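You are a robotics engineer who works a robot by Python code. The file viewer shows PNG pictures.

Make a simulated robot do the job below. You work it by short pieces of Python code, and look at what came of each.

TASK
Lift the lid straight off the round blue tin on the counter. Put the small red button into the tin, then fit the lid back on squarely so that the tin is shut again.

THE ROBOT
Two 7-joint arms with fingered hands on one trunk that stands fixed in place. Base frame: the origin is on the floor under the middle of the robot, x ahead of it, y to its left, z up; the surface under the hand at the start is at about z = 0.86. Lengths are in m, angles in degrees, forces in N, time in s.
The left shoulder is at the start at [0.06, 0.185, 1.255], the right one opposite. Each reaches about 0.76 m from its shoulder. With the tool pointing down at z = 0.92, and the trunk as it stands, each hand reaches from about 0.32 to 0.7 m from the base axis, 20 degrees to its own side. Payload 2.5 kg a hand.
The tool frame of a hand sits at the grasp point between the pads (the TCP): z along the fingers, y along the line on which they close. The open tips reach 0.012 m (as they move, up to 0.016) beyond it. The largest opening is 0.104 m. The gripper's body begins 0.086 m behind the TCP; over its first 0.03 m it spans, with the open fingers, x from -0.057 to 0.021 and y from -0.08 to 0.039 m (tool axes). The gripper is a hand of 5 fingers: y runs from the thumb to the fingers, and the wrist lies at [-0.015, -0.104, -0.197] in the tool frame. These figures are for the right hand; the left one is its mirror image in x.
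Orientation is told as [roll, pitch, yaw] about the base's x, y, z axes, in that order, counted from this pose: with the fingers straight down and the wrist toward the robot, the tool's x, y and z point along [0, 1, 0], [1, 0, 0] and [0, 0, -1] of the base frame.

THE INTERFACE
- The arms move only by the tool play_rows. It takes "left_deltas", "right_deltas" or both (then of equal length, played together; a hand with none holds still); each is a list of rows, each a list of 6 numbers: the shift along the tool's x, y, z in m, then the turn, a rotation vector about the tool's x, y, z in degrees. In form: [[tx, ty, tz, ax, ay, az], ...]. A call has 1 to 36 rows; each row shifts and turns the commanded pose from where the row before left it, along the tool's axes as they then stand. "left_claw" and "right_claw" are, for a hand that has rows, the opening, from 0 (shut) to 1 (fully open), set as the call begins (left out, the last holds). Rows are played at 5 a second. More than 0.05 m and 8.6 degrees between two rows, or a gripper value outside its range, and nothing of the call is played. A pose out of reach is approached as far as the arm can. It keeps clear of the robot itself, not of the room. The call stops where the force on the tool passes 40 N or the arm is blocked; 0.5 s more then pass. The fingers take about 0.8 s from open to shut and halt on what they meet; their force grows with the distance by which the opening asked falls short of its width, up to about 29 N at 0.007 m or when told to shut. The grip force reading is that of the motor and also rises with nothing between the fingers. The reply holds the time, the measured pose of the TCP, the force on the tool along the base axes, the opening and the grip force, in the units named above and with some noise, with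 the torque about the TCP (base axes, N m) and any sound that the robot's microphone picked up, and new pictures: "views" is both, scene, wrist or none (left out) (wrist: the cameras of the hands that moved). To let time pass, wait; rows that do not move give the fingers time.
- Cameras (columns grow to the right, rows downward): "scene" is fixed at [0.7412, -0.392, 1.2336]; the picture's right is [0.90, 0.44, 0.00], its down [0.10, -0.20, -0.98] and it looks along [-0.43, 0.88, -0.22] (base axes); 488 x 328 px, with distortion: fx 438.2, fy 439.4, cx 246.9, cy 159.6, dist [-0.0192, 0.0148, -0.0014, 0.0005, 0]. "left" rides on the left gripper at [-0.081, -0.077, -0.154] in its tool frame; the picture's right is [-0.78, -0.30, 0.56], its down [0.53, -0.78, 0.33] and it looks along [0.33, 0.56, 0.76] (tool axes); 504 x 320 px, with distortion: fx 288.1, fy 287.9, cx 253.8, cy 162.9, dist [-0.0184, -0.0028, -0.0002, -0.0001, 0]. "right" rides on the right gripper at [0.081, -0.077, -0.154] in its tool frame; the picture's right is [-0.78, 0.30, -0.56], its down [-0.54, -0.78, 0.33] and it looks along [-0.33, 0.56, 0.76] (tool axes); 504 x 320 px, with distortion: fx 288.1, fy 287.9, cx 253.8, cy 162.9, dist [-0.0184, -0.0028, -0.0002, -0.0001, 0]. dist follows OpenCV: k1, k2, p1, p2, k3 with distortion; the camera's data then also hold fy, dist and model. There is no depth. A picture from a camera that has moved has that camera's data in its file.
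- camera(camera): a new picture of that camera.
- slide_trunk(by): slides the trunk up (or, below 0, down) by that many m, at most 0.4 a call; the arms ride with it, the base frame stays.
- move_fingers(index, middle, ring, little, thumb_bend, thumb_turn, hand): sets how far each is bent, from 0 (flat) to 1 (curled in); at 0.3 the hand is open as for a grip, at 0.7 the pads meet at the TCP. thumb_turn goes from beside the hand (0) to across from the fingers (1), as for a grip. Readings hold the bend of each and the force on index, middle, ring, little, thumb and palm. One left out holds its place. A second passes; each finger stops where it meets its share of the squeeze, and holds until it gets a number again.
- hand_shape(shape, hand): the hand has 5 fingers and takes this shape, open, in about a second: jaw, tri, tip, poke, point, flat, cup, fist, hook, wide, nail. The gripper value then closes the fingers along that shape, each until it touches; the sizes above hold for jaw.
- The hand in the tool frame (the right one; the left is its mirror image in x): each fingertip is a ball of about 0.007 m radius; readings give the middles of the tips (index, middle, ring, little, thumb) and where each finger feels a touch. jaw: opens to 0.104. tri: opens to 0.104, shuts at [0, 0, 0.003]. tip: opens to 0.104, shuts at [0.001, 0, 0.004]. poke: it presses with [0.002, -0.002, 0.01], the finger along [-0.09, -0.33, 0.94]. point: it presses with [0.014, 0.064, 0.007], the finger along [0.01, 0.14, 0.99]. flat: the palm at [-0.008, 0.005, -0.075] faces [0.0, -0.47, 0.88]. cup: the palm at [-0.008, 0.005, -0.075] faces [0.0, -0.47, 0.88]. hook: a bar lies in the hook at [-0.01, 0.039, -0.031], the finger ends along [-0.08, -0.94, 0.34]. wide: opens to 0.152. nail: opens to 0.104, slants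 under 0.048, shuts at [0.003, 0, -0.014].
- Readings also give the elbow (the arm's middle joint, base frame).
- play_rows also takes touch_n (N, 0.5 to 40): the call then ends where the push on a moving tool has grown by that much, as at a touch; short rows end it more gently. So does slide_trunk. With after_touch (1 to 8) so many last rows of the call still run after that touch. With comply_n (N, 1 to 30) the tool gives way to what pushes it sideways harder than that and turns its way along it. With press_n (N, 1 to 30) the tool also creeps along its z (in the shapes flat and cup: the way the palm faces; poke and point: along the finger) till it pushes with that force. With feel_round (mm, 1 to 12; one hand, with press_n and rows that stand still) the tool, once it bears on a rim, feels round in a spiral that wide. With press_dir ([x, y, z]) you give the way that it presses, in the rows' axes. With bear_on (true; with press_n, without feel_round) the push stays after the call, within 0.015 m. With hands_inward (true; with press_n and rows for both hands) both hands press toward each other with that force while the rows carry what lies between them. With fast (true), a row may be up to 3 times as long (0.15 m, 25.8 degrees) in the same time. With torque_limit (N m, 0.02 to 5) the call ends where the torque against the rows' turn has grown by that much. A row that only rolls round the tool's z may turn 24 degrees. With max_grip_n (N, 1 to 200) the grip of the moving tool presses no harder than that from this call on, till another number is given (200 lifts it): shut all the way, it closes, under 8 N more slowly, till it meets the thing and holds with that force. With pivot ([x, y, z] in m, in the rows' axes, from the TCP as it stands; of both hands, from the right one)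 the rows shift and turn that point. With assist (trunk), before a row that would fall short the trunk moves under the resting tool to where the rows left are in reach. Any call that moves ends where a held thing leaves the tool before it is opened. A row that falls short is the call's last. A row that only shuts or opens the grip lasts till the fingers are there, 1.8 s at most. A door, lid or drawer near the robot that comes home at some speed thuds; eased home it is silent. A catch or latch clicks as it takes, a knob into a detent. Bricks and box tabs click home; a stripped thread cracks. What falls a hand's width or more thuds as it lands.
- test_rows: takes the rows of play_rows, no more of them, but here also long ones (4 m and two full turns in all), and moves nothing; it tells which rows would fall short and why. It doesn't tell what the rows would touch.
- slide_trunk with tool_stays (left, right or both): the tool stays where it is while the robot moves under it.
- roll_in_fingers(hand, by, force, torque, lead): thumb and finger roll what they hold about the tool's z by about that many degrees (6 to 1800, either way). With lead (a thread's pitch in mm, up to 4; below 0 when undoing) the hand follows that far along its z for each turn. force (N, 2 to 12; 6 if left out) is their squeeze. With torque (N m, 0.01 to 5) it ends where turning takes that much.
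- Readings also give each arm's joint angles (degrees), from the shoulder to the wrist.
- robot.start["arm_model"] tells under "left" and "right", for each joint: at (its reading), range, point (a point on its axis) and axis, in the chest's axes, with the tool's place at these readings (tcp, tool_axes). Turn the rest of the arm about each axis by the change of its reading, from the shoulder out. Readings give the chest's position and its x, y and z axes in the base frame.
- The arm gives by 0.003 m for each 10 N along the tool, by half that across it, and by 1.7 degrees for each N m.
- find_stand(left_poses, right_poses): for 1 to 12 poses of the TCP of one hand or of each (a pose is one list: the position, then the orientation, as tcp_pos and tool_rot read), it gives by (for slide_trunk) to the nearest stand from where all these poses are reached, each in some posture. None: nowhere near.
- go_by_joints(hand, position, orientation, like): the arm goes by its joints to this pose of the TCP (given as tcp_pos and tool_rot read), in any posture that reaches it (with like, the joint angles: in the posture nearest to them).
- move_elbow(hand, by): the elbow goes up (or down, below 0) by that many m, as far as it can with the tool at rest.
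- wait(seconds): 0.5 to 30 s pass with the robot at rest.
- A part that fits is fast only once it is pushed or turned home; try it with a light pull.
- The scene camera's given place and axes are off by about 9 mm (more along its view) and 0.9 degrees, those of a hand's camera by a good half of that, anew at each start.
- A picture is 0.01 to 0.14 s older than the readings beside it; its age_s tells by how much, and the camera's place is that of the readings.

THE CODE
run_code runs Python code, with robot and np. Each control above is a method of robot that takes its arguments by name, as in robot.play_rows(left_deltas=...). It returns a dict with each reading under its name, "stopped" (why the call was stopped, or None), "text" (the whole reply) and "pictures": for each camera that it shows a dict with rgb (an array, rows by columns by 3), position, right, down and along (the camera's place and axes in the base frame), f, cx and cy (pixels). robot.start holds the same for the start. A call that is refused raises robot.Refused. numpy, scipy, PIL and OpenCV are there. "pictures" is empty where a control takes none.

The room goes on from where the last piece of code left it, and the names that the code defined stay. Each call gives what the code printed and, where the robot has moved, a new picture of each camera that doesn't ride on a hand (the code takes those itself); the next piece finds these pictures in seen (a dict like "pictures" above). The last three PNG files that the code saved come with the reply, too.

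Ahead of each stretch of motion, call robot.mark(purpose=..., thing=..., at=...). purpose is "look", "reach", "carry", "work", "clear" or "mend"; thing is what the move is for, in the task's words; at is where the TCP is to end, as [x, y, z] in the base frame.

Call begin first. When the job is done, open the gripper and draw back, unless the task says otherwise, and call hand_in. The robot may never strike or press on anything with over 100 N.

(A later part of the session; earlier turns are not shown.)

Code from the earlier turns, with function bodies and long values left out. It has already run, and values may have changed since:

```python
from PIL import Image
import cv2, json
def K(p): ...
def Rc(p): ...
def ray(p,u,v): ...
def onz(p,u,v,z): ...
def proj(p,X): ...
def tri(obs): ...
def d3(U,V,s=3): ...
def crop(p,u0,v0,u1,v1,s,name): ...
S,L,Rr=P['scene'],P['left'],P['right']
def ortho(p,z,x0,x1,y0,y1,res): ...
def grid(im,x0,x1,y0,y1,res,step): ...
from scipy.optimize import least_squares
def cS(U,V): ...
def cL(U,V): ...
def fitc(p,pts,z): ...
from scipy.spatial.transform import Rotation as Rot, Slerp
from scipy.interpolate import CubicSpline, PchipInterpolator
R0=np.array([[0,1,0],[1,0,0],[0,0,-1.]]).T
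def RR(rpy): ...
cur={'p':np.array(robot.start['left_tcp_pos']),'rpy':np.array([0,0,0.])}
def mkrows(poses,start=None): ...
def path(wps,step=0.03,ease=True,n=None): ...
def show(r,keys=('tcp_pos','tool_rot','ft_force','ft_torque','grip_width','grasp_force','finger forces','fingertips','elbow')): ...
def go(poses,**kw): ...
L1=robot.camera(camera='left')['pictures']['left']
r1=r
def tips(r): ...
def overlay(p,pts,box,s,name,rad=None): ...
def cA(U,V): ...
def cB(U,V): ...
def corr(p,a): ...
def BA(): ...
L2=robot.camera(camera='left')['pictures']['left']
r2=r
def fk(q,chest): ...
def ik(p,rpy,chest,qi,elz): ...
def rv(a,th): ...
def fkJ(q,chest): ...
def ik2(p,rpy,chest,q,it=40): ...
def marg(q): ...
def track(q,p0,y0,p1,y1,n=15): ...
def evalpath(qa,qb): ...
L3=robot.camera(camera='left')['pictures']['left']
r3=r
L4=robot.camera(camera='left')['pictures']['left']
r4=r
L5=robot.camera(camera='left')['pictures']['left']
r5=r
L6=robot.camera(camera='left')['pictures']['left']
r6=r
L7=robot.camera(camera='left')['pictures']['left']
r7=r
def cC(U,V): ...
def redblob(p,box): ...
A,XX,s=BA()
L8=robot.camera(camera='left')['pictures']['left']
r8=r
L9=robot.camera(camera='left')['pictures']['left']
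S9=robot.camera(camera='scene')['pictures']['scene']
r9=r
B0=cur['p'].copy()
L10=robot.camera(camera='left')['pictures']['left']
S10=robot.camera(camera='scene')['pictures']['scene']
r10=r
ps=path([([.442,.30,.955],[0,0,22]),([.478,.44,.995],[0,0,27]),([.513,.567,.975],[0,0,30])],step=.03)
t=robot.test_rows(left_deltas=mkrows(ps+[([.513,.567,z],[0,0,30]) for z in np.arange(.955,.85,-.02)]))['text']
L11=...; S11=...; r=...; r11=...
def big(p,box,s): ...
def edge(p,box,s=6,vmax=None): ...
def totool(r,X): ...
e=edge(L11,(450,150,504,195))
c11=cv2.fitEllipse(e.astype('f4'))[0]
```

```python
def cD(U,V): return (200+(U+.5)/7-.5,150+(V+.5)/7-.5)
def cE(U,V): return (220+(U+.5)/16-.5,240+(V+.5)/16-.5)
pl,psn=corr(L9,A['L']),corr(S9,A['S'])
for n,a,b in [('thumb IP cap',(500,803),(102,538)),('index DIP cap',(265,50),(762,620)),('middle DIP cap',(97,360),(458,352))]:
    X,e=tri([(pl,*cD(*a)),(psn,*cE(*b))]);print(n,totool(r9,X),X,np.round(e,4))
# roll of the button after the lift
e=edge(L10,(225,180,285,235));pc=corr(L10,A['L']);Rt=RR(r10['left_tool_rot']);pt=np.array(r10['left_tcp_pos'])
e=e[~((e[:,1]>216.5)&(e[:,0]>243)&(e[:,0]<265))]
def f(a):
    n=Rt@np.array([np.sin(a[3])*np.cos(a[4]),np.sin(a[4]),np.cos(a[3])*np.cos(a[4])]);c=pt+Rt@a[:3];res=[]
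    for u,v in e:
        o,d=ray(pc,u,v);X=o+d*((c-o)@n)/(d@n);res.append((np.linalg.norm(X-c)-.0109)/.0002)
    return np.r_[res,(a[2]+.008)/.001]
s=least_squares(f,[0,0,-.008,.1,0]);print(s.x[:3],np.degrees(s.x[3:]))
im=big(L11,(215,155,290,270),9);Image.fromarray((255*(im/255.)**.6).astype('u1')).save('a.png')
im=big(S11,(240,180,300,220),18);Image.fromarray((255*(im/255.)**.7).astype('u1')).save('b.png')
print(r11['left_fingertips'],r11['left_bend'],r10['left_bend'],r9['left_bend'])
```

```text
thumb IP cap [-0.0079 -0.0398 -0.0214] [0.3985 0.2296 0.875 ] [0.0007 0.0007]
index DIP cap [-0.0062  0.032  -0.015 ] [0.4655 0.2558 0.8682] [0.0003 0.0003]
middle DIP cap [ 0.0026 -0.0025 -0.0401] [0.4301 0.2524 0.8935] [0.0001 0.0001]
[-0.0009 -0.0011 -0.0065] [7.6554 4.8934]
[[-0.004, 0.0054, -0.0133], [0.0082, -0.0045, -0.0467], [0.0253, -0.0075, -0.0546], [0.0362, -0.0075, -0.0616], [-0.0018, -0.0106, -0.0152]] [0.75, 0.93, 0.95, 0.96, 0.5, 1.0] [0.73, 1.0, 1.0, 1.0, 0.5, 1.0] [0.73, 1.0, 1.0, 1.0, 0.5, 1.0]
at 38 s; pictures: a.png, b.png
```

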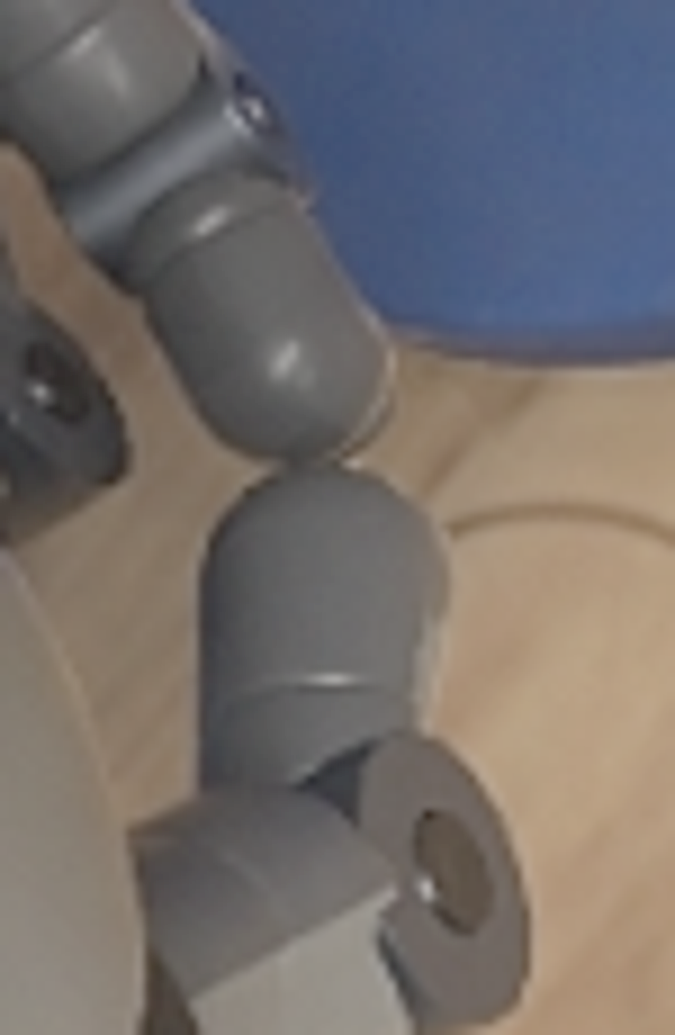

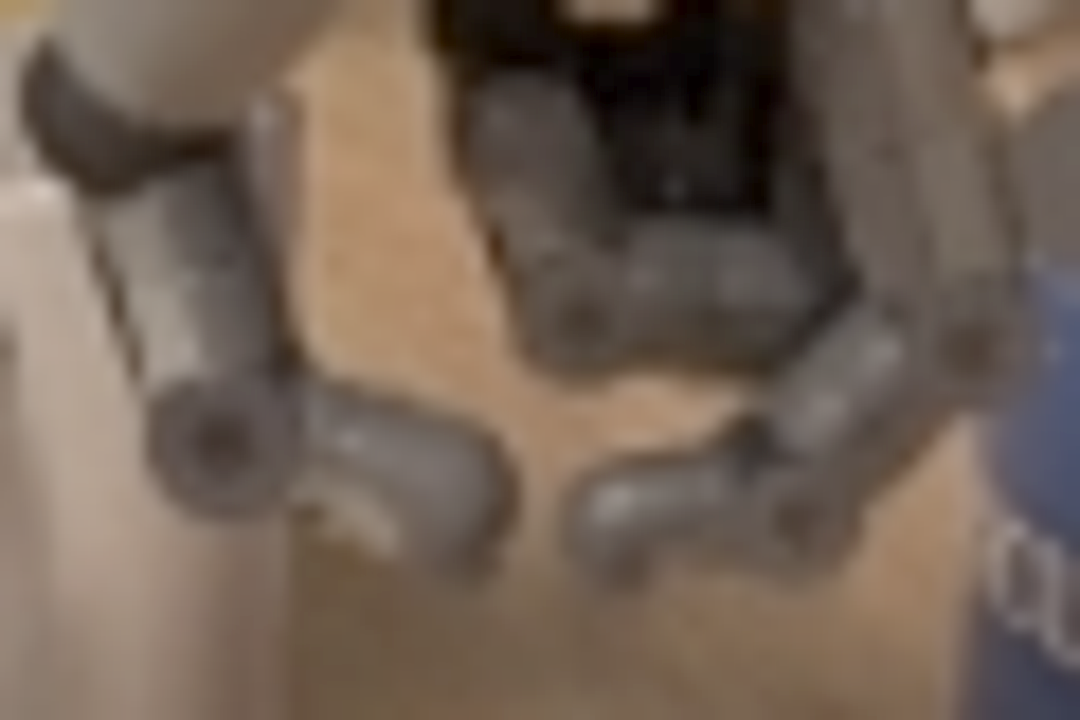

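```python
cur['p']=np.array(r11['left_tcp_pos']);cur['rpy']=np.array([0,0,22.2])
E2=[-7,-2.5,45];Bt=np.array([.4809,.1865,.8615]);off=np.array([-.002,-.0005,-.008])
tg=Bt-RR(E2)@off;print(tg)
robot.mark(purpose='mend',thing='red button',at=[float(x) for x in tg])
ps=path([([.463,.235,.905],[-4,-1.5,37]),(tg+[0,0,.017],E2)],step=.025)
t=robot.test_rows(left_deltas=mkrows(ps+[(tg,E2)]))['text'];print(len(ps),t)
if t.startswith('every'):
    r=go(ps,left_claw=.31)
    show(r,('tcp_pos','tool_rot','ft_force','grip_width','fingertips','finger forces','joint angles','elbow'))
    L12=robot.camera(camera='left')['pictures']['left'];S12=robot.camera(camera='scene')['pictures']['scene'];r12=r
    T=tips(r12)[[0,4]];print(T,T.mean(0))
    e=edge(L12,(225,180,300,250));print(fitc(corr(L12,A['L']),e,.862))
    overlay(corr(L12,A['L']),[*T,Bt],(200,150,320,290),7,'a.png',.007)
    overlay(corr(S12,A['S']),[*T,Bt],(225,260,295,320),14,'b.png',.007)
```

```text
[0.4808 0.1878 0.8533]
10 every row is in reach
left fingertips at the last pose, as now bent (base frame): [[0.488, 0.19, 0.867], [0.469, 0.193, 0.899], [0.454, 0.203, 0.904], [0.445, 0.211, 0.91], [0.475, 0.18, 0.868]]
t 40.8 stopped None
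  tcp_pos [0.4832, 0.189, 0.8704]
  tool_rot [-7.0, -2.8, 45.0]
  ft_force [0.7, 1.0, -0.9]
  grip_width 0.0327
  fingertips [[-0.0018, 0.0233, -0.0135], [0.0082, -0.0045, -0.0467], [0.0253, -0.0075, -0.0546], [0.0363, -0.0079, -0.0608], [-0.0023, -0.0235, -0.0156]]
  finger forces [0.1, 0.1, 0.0, 0.1, 0.0, 0.0]
  joint angles [20.9, 24.4, -36.5, 99.2, -6.2, -88.5, 81.6]
  elbow [0.1633, 0.2842, 1.0259]
  > left joints allow a turn about the tool's z of: [80.0, -130.0]
[[0.4993 0.2049 0.8851]
 [0.4663 0.1716 0.885 ]] [0.4828 0.1882 0.8851]
(array([0.4799, 0.1848, 0.0108]), np.float64(0.00024150705566277462))
at 41 s; pictures: scene, a.png, b.png
```

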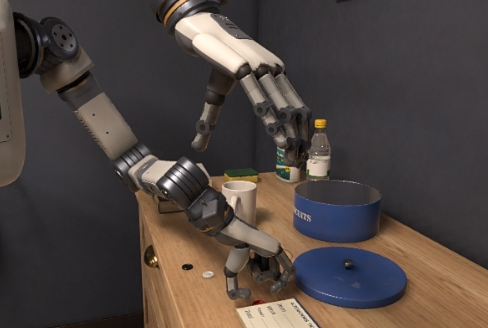

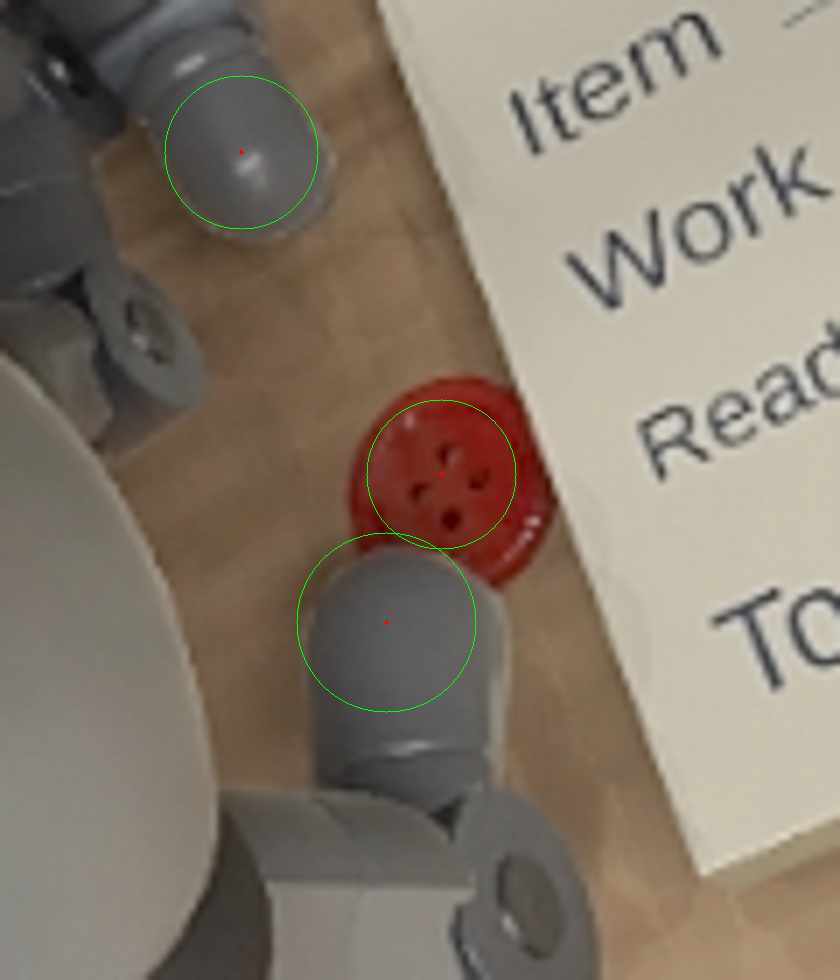

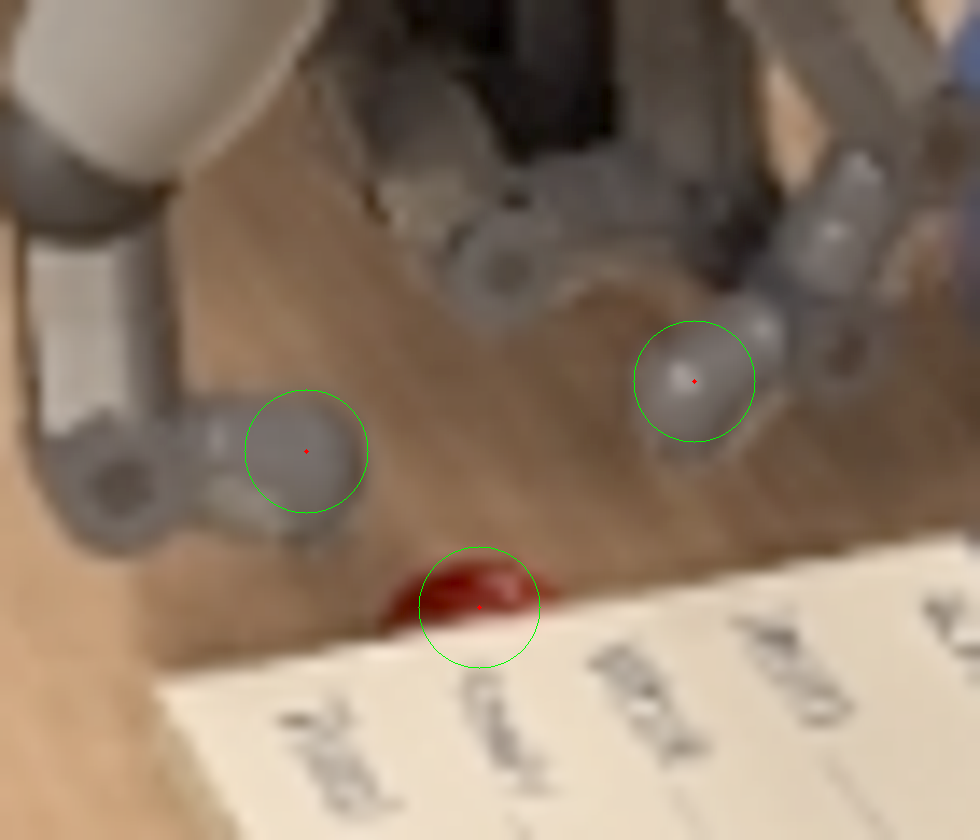

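```python
pairs=[(L,robot.start),(L1,r1),(L2,r2),(L3,r3),(L4,r4),(L5,r5),(L6,r6),(L7,r7),(L8,r8),(L9,r9),(L10,r10),(L11,r11),(L12,r12)]
Rct=Rot.from_matrix([Rc(p)@RR(r['left_tool_rot']) for p,r in pairs]).mean().as_matrix()
offs=np.array([(np.array(p['position'])-r['left_tcp_pos'])@(Rc(p).T@Rct) for p,r in pairs]);print(offs)
Oct=np.array([-.081,-.077,-.154])*.5+np.median(offs,0)*.5
def toolpose(p):
    R=Rc(p).T@Rct;return np.array(p['position'])-R@Oct,R
def rpy_of(R): return Rot.from_matrix(R@R0.T).as_euler('xyz',degrees=True)
def look():
    p=robot.camera(camera='left')['pictures']['left'];return p
def btn(p,box=(225,175,300,250),z=.862):
    e=edge(p,box);pc=corr(p,A['L']);c,sd=fitc(pc,e,z);t,R=toolpose(p);return np.r_[c[:2],z],(np.r_[c[:2],z]-t)@R,c[2],sd
for p in (L9,L12,look(),look()):
    t,R=toolpose(p);print(t,rpy_of(R),btn(p))
```

```text
[[-0.0818 -0.0769 -0.1542]
 [-0.0815 -0.0767 -0.1547]
 [-0.0819 -0.0761 -0.1548]
 [-0.0817 -0.0768 -0.1548]
 [-0.0802 -0.0757 -0.1537]
 [-0.0812 -0.0757 -0.1554]
 [-0.0815 -0.0763 -0.1526]
 [-0.0795 -0.0769 -0.1527]
 [-0.0804 -0.0755 -0.1552]
 [-0.0789 -0.0763 -0.1534]
 [-0.0801 -0.0773 -0.1545]
 [-0.0822 -0.0752 -0.154 ]
 [-0.0812 -0.0787 -0.1537]]
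[0.4328 0.2529 0.8527] [-0.0013  0.2195 19.9587] (array([0.4325, 0.2496, 0.862 ]), array([-0.003 , -0.0015, -0.0093]), np.float64(0.010889330349654941), np.float64(0.00023931823064565725))
[0.4819 0.1875 0.8699] [-6.9875 -2.6437 44.9437] (array([0.4799, 0.1848, 0.862 ]), array([ 0.0004, -0.0037,  0.0077]), np.float64(0.010838559261847977), np.float64(0.00024150705566277462))
[0.4819 0.1875 0.8699] [-6.9875 -2.6437 44.9437] (array([0.4799, 0.1849, 0.862 ]), array([ 0.0005, -0.0037,  0.0077]), np.float64(0.010824299381770599), np.float64(0.00029609244270136523))
[0.4819 0.1875 0.8699] [-6.9875 -2.6437 44.9437] (array([0.4799, 0.1848, 0.862 ]), array([ 0.0005, -0.0037,  0.0077]), np.float64(0.010793869397011675), np.float64(0.0002958301745896799))
at 41 s; pictures: none, as the robot has not moved
```

```python
def intool(p,u,v,zt):
    t,R=toolpose(p);o,d=ray(corr(p,A['L']),u,v);o=(o-t)@R;d=d@R;return o+d*(zt-o[2])/d[2]
print('L9 index',intool(L9,*cD(293,243),-.0142),'thumb',intool(L9,*cD(392,563),-.0143))
print('L12 index',intool(L12,*cD(255,168),-.0135),'thumb',intool(L12,*cD(406,645),-.0156))
print('L11 index',intool(L11,215+310/9-.5,155+380/9-.5,-.0133),'thumb',intool(L11,215+325/9-.5,155+580/9-.5,-.0152))
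e=edge(L12,(225,175,300,250))
pc=corr(L12,A['L'])
ek=np.array([q for q in e if not (q[0]>273.5 and q[1]<221.5) and not(q[1]>228.5 and q[0]<271)])
print(fitc(pc,ek,.862),len(ek))
print('holes',onz(pc,*cD(450,486),.862))
print('pad',onz(pc,*cD(376,0),.866),onz(pc,*cD(703,877),.866))
```

```text
L9 index [-0.004   0.0137 -0.0142] thumb [-0.0034 -0.0168 -0.0143]
L12 index [-0.0023  0.0232 -0.0135] thumb [-0.0031 -0.0238 -0.0156]
L11 index [-0.0056  0.004  -0.0133] thumb [-0.0031 -0.01   -0.0152]
(array([0.48  , 0.1848, 0.0109]), np.float64(0.00010392529534302679)) 36
holes [0.4802 0.1848 0.862 ]
pad [0.5237 0.2132 0.866 ] [0.4586 0.1481 0.866 ]
at 41 s; pictures: none, as the robot has not moved
```

```python
def sync():
    p=look();t,R=toolpose(p);cur['p']=t;return p
sync()
Bt=np.array([.4800,.1848,.862]);tg=Bt-RR(E2)@np.array([-.0028,-.0005,-.009]);print(tg,tg-cur['p'])
r=go([(np.r_[cur['p'][:2]*.3+tg[:2]*.7,.865],E2),(np.r_[tg[:2],.859],E2),(np.r_[tg[:2],.8555],E2)])
dn=[float(x) for x in np.array([0,0,-1.])@RR(E2)]
r=robot.play_rows(left_deltas=[[0]*6]*7,press_n=3,press_dir=dn)
show(r,('tcp_pos','tool_rot','ft_force','mean force','grip_width','fingertips','finger forces','touch'))
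L13=sync();S13=robot.camera(camera='scene')['pictures']['scene'];r13=r;print(cur['p'],btn(L13))
overlay(L13,[],(200,150,320,290),7,'a.png');overlay(S13,[],(225,260,295,320),14,'b.png')
```

```text
[0.4794 0.1866 0.8528] [-0.0024 -0.0009 -0.0171]
t 43.7 stopped None
  tcp_pos [0.48, 0.1856, 0.8548]
  tool_rot [-7.2, -2.6, 44.8]
  ft_force [1.1, 0.6, 2.4]
  mean force [-0.45, 0.17, 2.46]
  grip_width 0.0329
  fingertips [[-0.0018, 0.0233, -0.0135], [0.0082, -0.0045, -0.0467], [0.0253, -0.0075, -0.0546], [0.0363, -0.0079, -0.0608], [-0.0023, -0.0235, -0.0156]]
  finger forces [0.0, 0.1, 0.0, 0.0, 2.5, 0.1]
  touch [None, None, None, None, [0.0024, -0.0257, -0.0066]]
  > left joints allow a turn about the tool's z of: [80.0, -120.0]
[0.4806 0.1859 0.8538] (array([0.4814, 0.1847, 0.862 ]), array([-0.0025,  0.    , -0.0079]), np.float64(0.010801056154230944), np.float64(0.00028613475326305486))
at 44 s; pictures: scene, a.png, b.png
```

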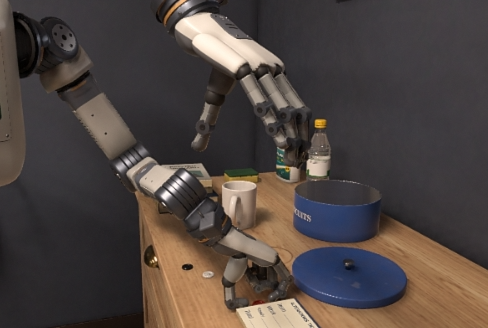

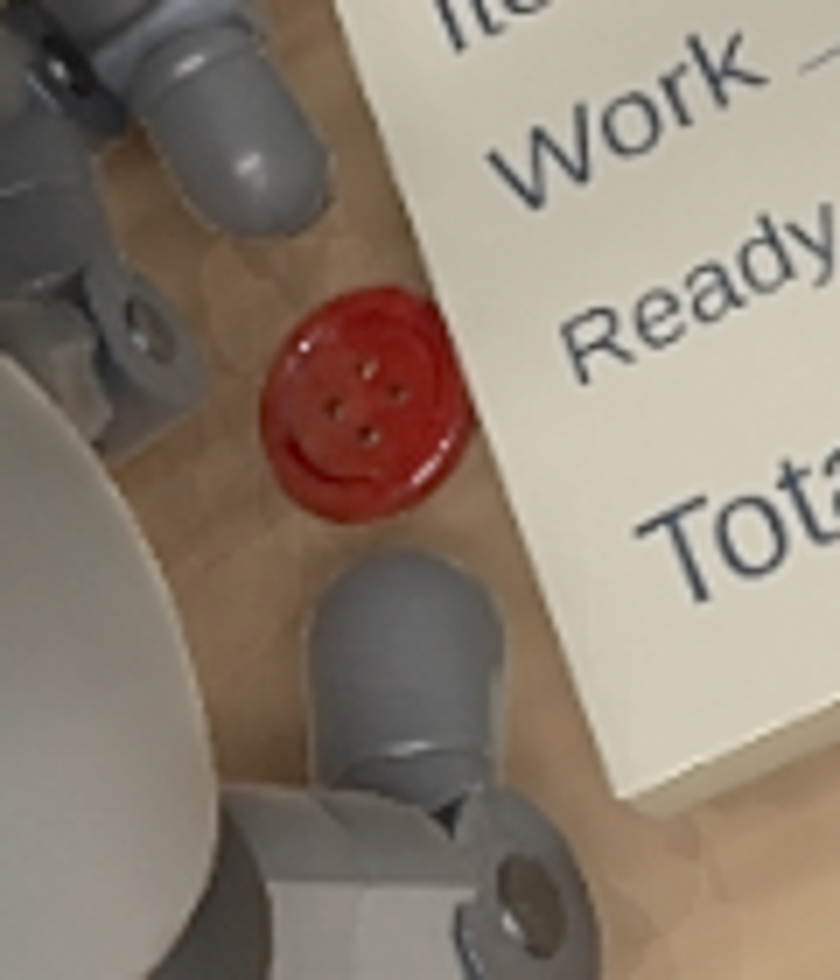

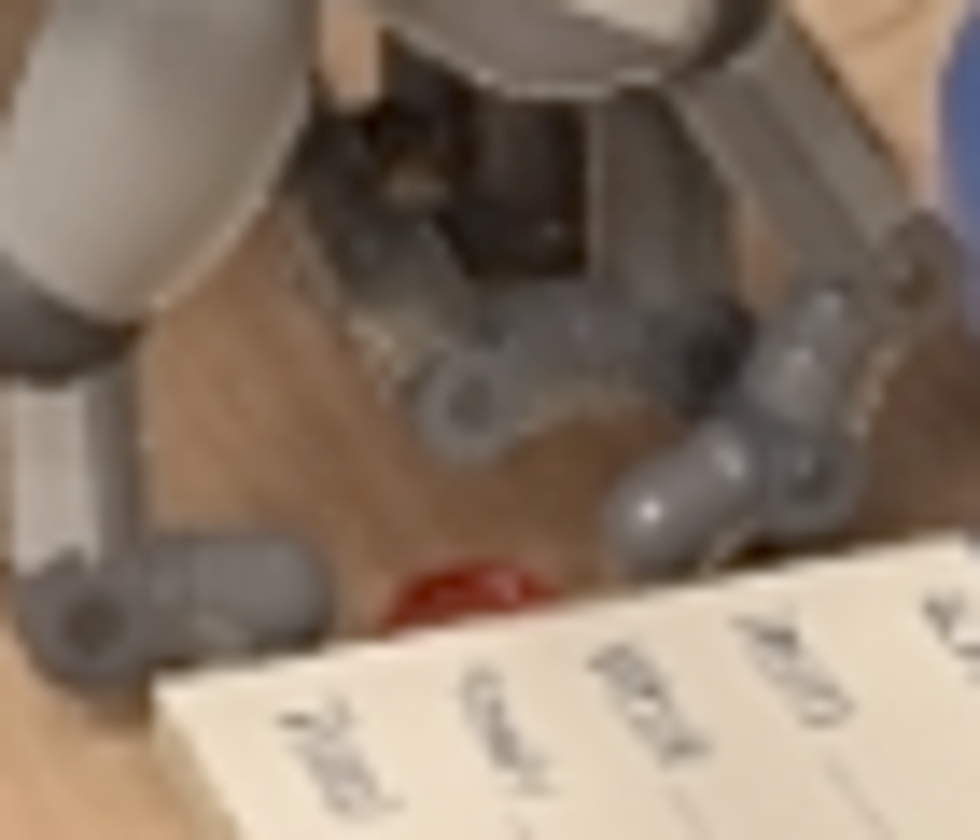

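```python
E3=[-4,-.7,45];pv=np.array([-.0025,0,-.008]);pw=cur['p']+RR(E2)@pv
ps=[(pw-RR(e)@pv,e) for e in (np.array(E2)*.5+np.array(E3)*.5,np.array(E3,float))]
ps+=[ps[-1]]*4
dn=[float(x) for x in np.array([0,0,-1.])@RR(E3)]
r=go(ps,press_n=3.5,press_dir=dn)
show(r,('tcp_pos','tool_rot','ft_force','mean force','grip_width','fingertips','finger forces','touch'))
L13=sync();r13=r;print(cur['p'],btn(L13))
overlay(L13,[],(200,150,320,290),7,'a.png')
```

```text
t 45.3 stopped None
  tcp_pos [0.481, 0.1874, 0.8545]
  tool_rot [-4.4, -0.7, 45.3]
  ft_force [0.7, -0.8, 2.5]
  mean force [0.38, -0.37, 3.44]
  grip_width 0.0333
  fingertips [[-0.0018, 0.0233, -0.0135], [0.0082, -0.0045, -0.0467], [0.0253, -0.0075, -0.0546], [0.0363, -0.0079, -0.0608], [-0.0012, -0.0236, -0.0153]]
  finger forces [0.0, 0.0, 0.0, 0.1, 3.2, 0.0]
  touch [None, None, None, None, [0.0035, -0.0271, -0.0071]]
  > left joints allow a turn about the tool's z of: [170.0, -100.0]
[0.4805 0.1875 0.8541] (array([0.4809, 0.1868, 0.862 ]), array([-0.0014, -0.0001, -0.0078]), np.float64(0.010760864144671253), np.float64(0.0005002807995058599))
at 45 s; pictures: scene, a.png
```

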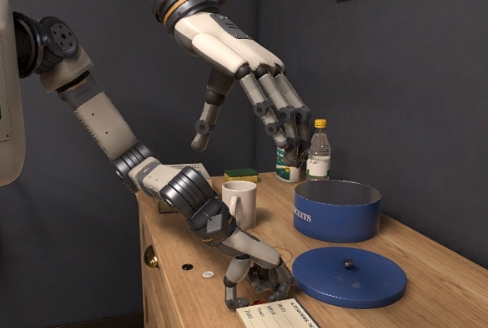

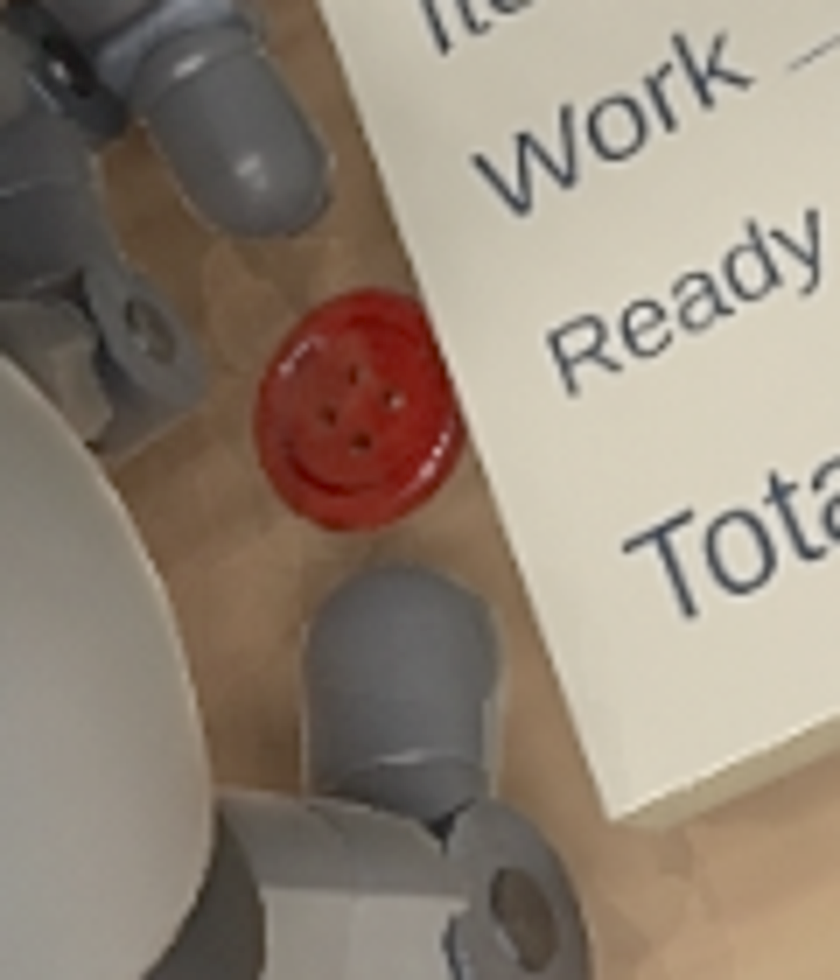

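```python
E4=[-3,.6,45];pv=np.array([.003,-.027,-.007]);pw=cur['p']+RR(E3)@pv+RR(E3)@np.array([.0007,0,0])
ps=[(pw-RR(E4)@pv,np.array(E4,float))]*4
dn=[float(x) for x in np.array([0,0,-1.])@RR(E4)]
r=go(ps,press_n=3.5,press_dir=dn)
show(r,('tcp_pos','tool_rot','ft_force','mean force','grip_width','fingertips','finger forces','touch'))
if r['left_finger forces'][0]>.3:
    r=robot.play_rows(left_deltas=[[0]*6]*6,press_n=3,press_dir=dn,left_claw=0,max_grip_n=5)
    show(r,('tcp_pos','ft_force','mean force','grip_width','grasp_force','fingertips','finger forces','touch'))
L14=sync();S14=robot.camera(camera='scene')['pictures']['scene'];r14=r;print(cur['p'],btn(L14))
overlay(L14,[],(200,150,320,290),7,'a.png');overlay(S14,[],(225,260,295,320),14,'b.png')
```

```text
t 46.6 stopped None
  tcp_pos [0.4787, 0.1869, 0.8539]
  tool_rot [-3.2, 0.7, 45.1]
  ft_force [0.3, 0.8, 3.8]
  mean force [0.77, -0.1, 4.0]
  grip_width 0.0324
  fingertips [[-0.0019, 0.023, -0.0142], [0.0082, -0.0045, -0.0467], [0.0253, -0.0075, -0.0546], [0.0363, -0.0079, -0.0608], [-0.0023, -0.0239, -0.014]]
  finger forces [3.3, 0.0, 0.1, 0.1, 0.5, 0.0]
  touch [[-0.0059, 0.019, -0.0069], None, None, None, [0.0014, -0.0173, -0.0073]]
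  > left joints allow a turn about the tool's z of: [160.0, -100.0]
t 48.3 stopped None
  tcp_pos [0.4792, 0.1861, 0.8537]
  ft_force [-0.1, 0.1, 4.0]
  mean force [-0.04, 0.4, 3.54]
  grip_width 0.016
  grasp_force 4.7
  fingertips [[-0.003, 0.0151, -0.0127], [0.0079, -0.0034, -0.053], [0.0244, -0.0075, -0.0611], [0.0358, -0.0082, -0.0659], [-0.0033, -0.0166, -0.0154]]
  finger forces [6.1, 0.0, 0.1, 0.0, 7.4, 0.0]
  touch [[-0.002, 0.0101, -0.0097], None, None, None, [-0.0012, -0.0118, -0.0085]]
  > left joints allow a turn about the tool's z of: [160.0, -100.0]
[0.4797 0.1871 0.8535] (array([0.4808, 0.1846, 0.862 ]), array([-0.003 , -0.0011, -0.0083]), np.float64(0.010683731466157522), np.float64(0.0004862382444519249))
at 48 s; pictures: scene, a.png, b.png
```

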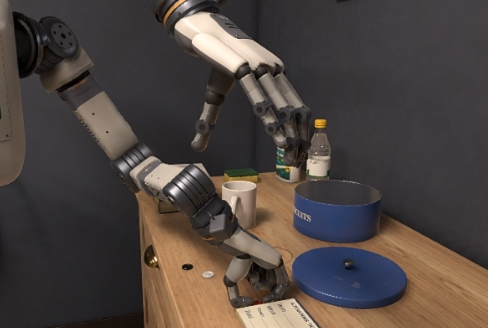

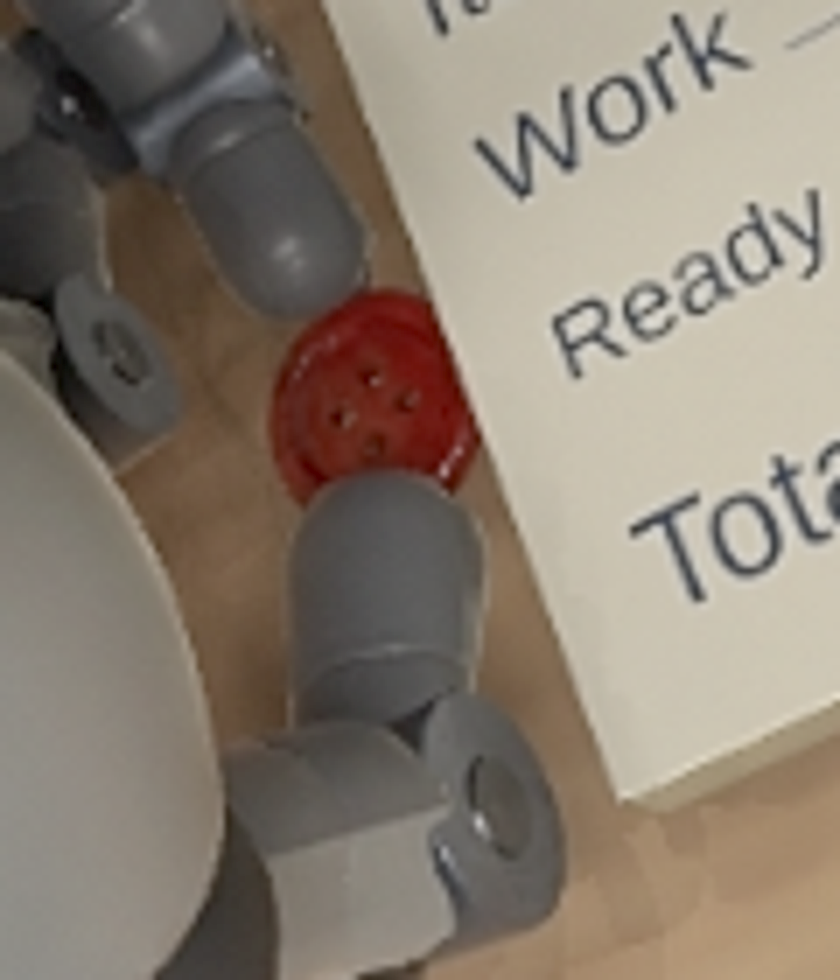

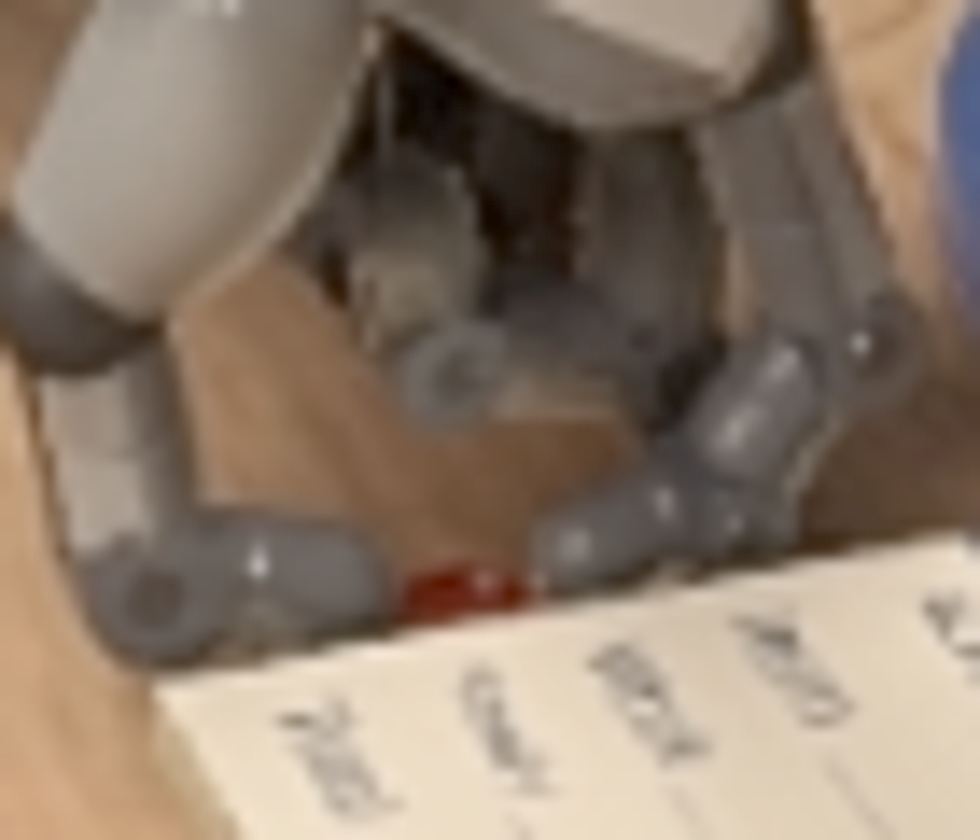

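```python
robot.mark(purpose='carry',thing='red button',at=[.513,.567,.86])
B1=cur['p'].copy();cur['rpy']=np.array(E4,float);xt=np.array([-.707,.707,0])
hist=[L14]
r=go([(B1+[0,0,z]+xt*s,E4) for z,s in ((.002,0),(.005,.0005),(.009,.001),(.013,.003))])
show(r,('tcp_pos','grip_width','grasp_force','fingertips','finger forces','touch'))
hist.append(sync())
def strip(ps,name='a.png'):
    ims=[(255*(big(p,(230,175,285,235),8)/255.)**.7).astype('u1') for p in ps]
    for im in ims:
        cv2.line(im,(0,270),(440,270),(0,255,0),1);cv2.line(im,(185,0),(185,480),(0,255,0),1)
    Image.fromarray(np.hstack(ims)).save(name)
def ell(p):
    e=edge(p,(225,180,285,235));e=e[~((e[:,1]>216.5)&(e[:,0]>243)&(e[:,0]<265))];return np.round(np.hstack(cv2.fitEllipse(e.astype('f4'))),2)
strip([L10]+hist);print(ell(L10),ell(hist[-1]))
```

```text
t 49.5 stopped None
  tcp_pos [0.4769, 0.1899, 0.8664]
  grip_width 0.0156
  grasp_force 5.2
  fingertips [[-0.003, 0.0151, -0.0127], [0.0081, -0.0041, -0.0566], [0.0247, -0.0056, -0.0633], [0.0362, -0.0067, -0.0677], [-0.0033, -0.0166, -0.0154]]
  finger forces [5.1, 0.0, 0.0, 0.0, 5.1, 0.0]
  touch [[-0.0009, 0.0104, -0.0078], None, None, None, [-0.0004, -0.0117, -0.0089]]
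  > left joints allow a turn about the tool's z of: [170.0, -100.0]
[253.43 208.99  31.92  35.92  25.27] [254.06 208.4   31.21  35.63  23.1 ]
at 50 s; pictures: scene, a.png
```

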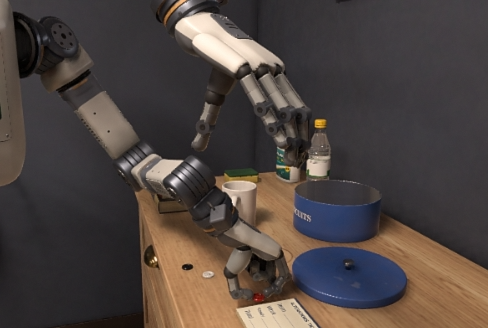

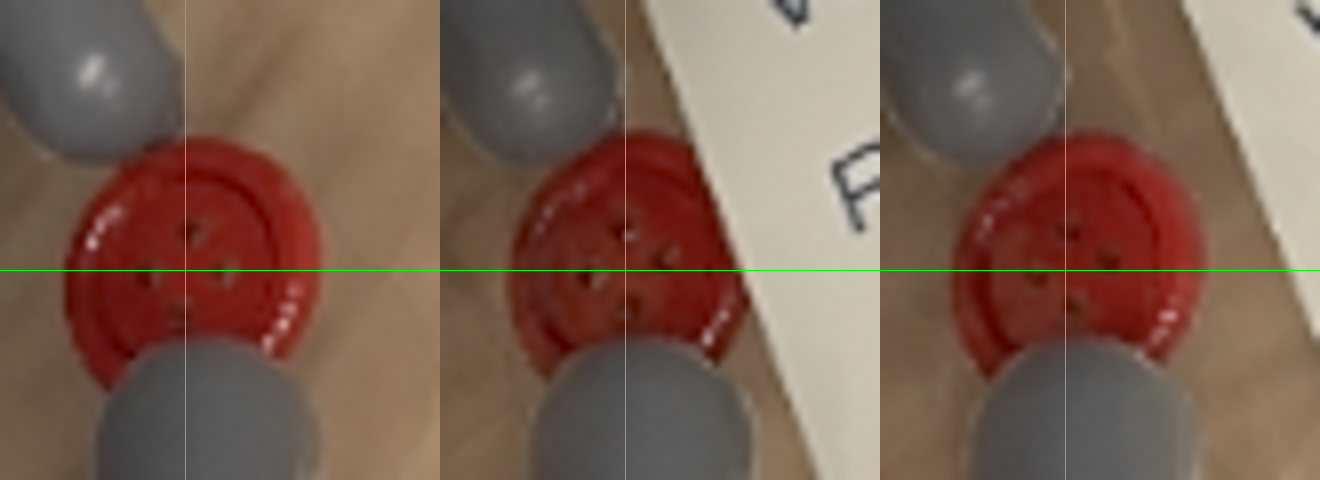

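```python
p0=cur['p'].copy()
r=go(path([([.455,.225,.867],[-2,.4,41]),([.441,.265,.868],[-1,.2,37])],n=11))
show(r,('tcp_pos','grip_width','grasp_force','fingertips','finger forces','touch'))
hist.append(sync());strip(hist[-2:])
try: print(ell(hist[-2]),ell(hist[-1]))
except Exception as ex: print(ex)
overlay(hist[-1],[],(0,0,504,320),2,'b.png')
```

```text
t 52.2 stopped None
  tcp_pos [0.4396, 0.2651, 0.8682]
  grip_width 0.0156
  grasp_force 5.4
  fingertips [[-0.003, 0.0151, -0.0127], [0.0081, -0.0041, -0.0566], [0.0247, -0.0056, -0.0633], [0.0362, -0.0067, -0.0677], [-0.0033, -0.0166, -0.0154]]
  finger forces [5.0, 0.0, 0.1, 0.1, 5.2, 0.0]
  touch [[-0.0006, 0.0097, -0.0079], None, None, None, [-0.0005, -0.0118, -0.0081]]
  > left joints allow a turn about the tool's z of: [210.0, -150.0]
[254.06 208.4   31.21  35.63  23.1 ] [254.21 208.47  31.95  36.12  25.38]
at 52 s; pictures: scene, a.png, b.png
```

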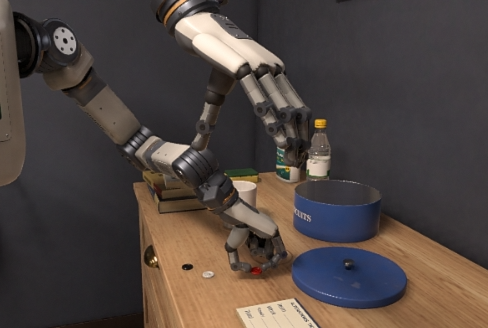

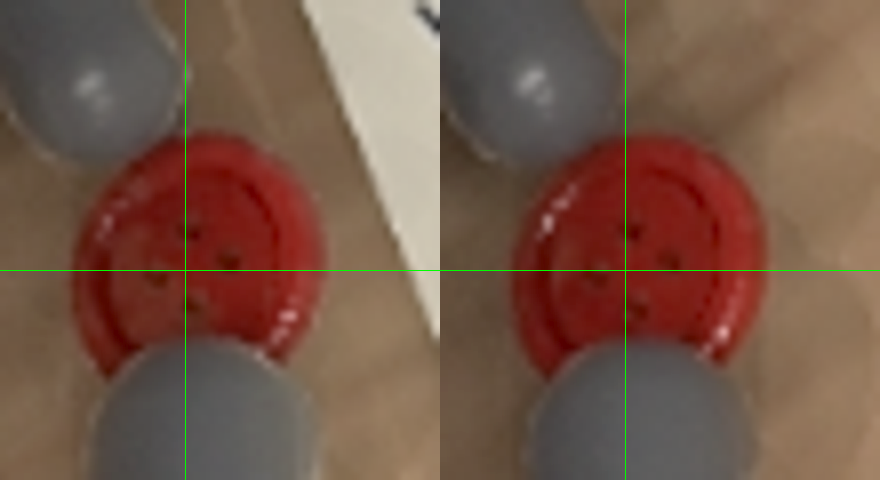

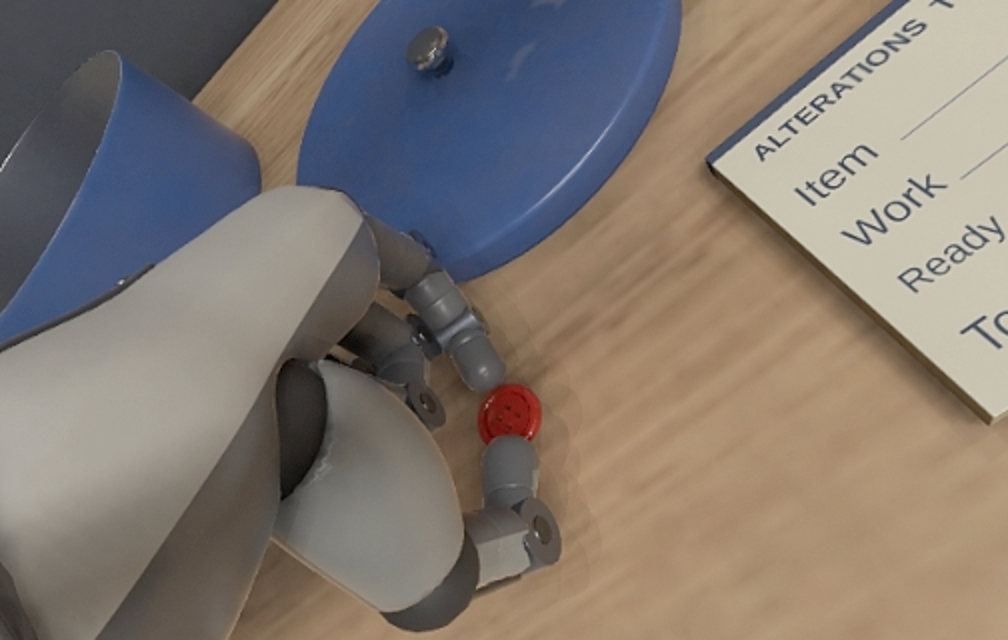

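```python
wps=[([.437,.33,.872],[0,0,34]),([.443,.375,.897],[0,0,32]),([.452,.41,.94],[0,0,31]),([.465,.45,.958],[0,0,30]),([.49,.515,.958],[0,0,30]),([.508,.556,.952],[0,0,30])]
W=np.array([[*cur['p'],*cur['rpy']]]+[[*p,*e] for p,e in wps],float)
sL=np.r_[0,np.cumsum(np.linalg.norm(np.diff(W[:,:3],axis=0),axis=1))];f=PchipInterpolator(sL,W)
w=np.ones(36);w[:3]=[.35,.6,.85];w[-3:]=[.85,.6,.35];Q=f(np.cumsum(w)/w.sum()*sL[-1]);ps=[(q[:3],q[3:]) for q in Q]
print(sL[-1],np.linalg.norm(np.diff(Q[:,:3],axis=0),axis=1).max())
t=robot.test_rows(left_deltas=mkrows(ps))['text'];print(t)
if t.startswith('every'):
    r=go(ps)
    show(r,('tcp_pos','tool_rot','grip_width','grasp_force','finger forces','touch','joint angles','elbow'))
    hist.append(sync());strip(hist[-2:]);L15=hist[-1];r15=r
    S15=robot.camera(camera='scene')['pictures']['scene']
    overlay(L15,[],(0,0,504,320),3,'b.png');overlay(S15,[],(280,130,400,250),8,'c.png')
```

```text
0.3343863980322317 0.010479495585805318
every row is in reach
left fingertips at the last pose, as now bent (base frame): [[0.522, 0.562, 0.965], [0.501, 0.562, 1.009], [0.49, 0.575, 1.016], [0.484, 0.584, 1.02], [0.495, 0.545, 0.967]]
t 59.9 stopped None
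  tcp_pos [0.5078, 0.5568, 0.9526]
  tool_rot [-0.1, -0.2, 30.3]
  grip_width 0.0161
  grasp_force 4.6
  finger forces [6.0, 0.0, 0.0, 0.1, 6.1, 0.1]
  touch [[0.0001, 0.0108, -0.0083], None, None, None, [-0.0016, -0.0116, -0.0083]]
  joint angles [39.4, 56.1, -18.3, 52.3, 47.9, -56.4, 10.3]
  elbow [0.1741, 0.4067, 1.1473]
  > left joints allow a turn about the tool's z of: [30.0, -60.0]
at 60 s; pictures: scene, a.png, b.png, c.png
```

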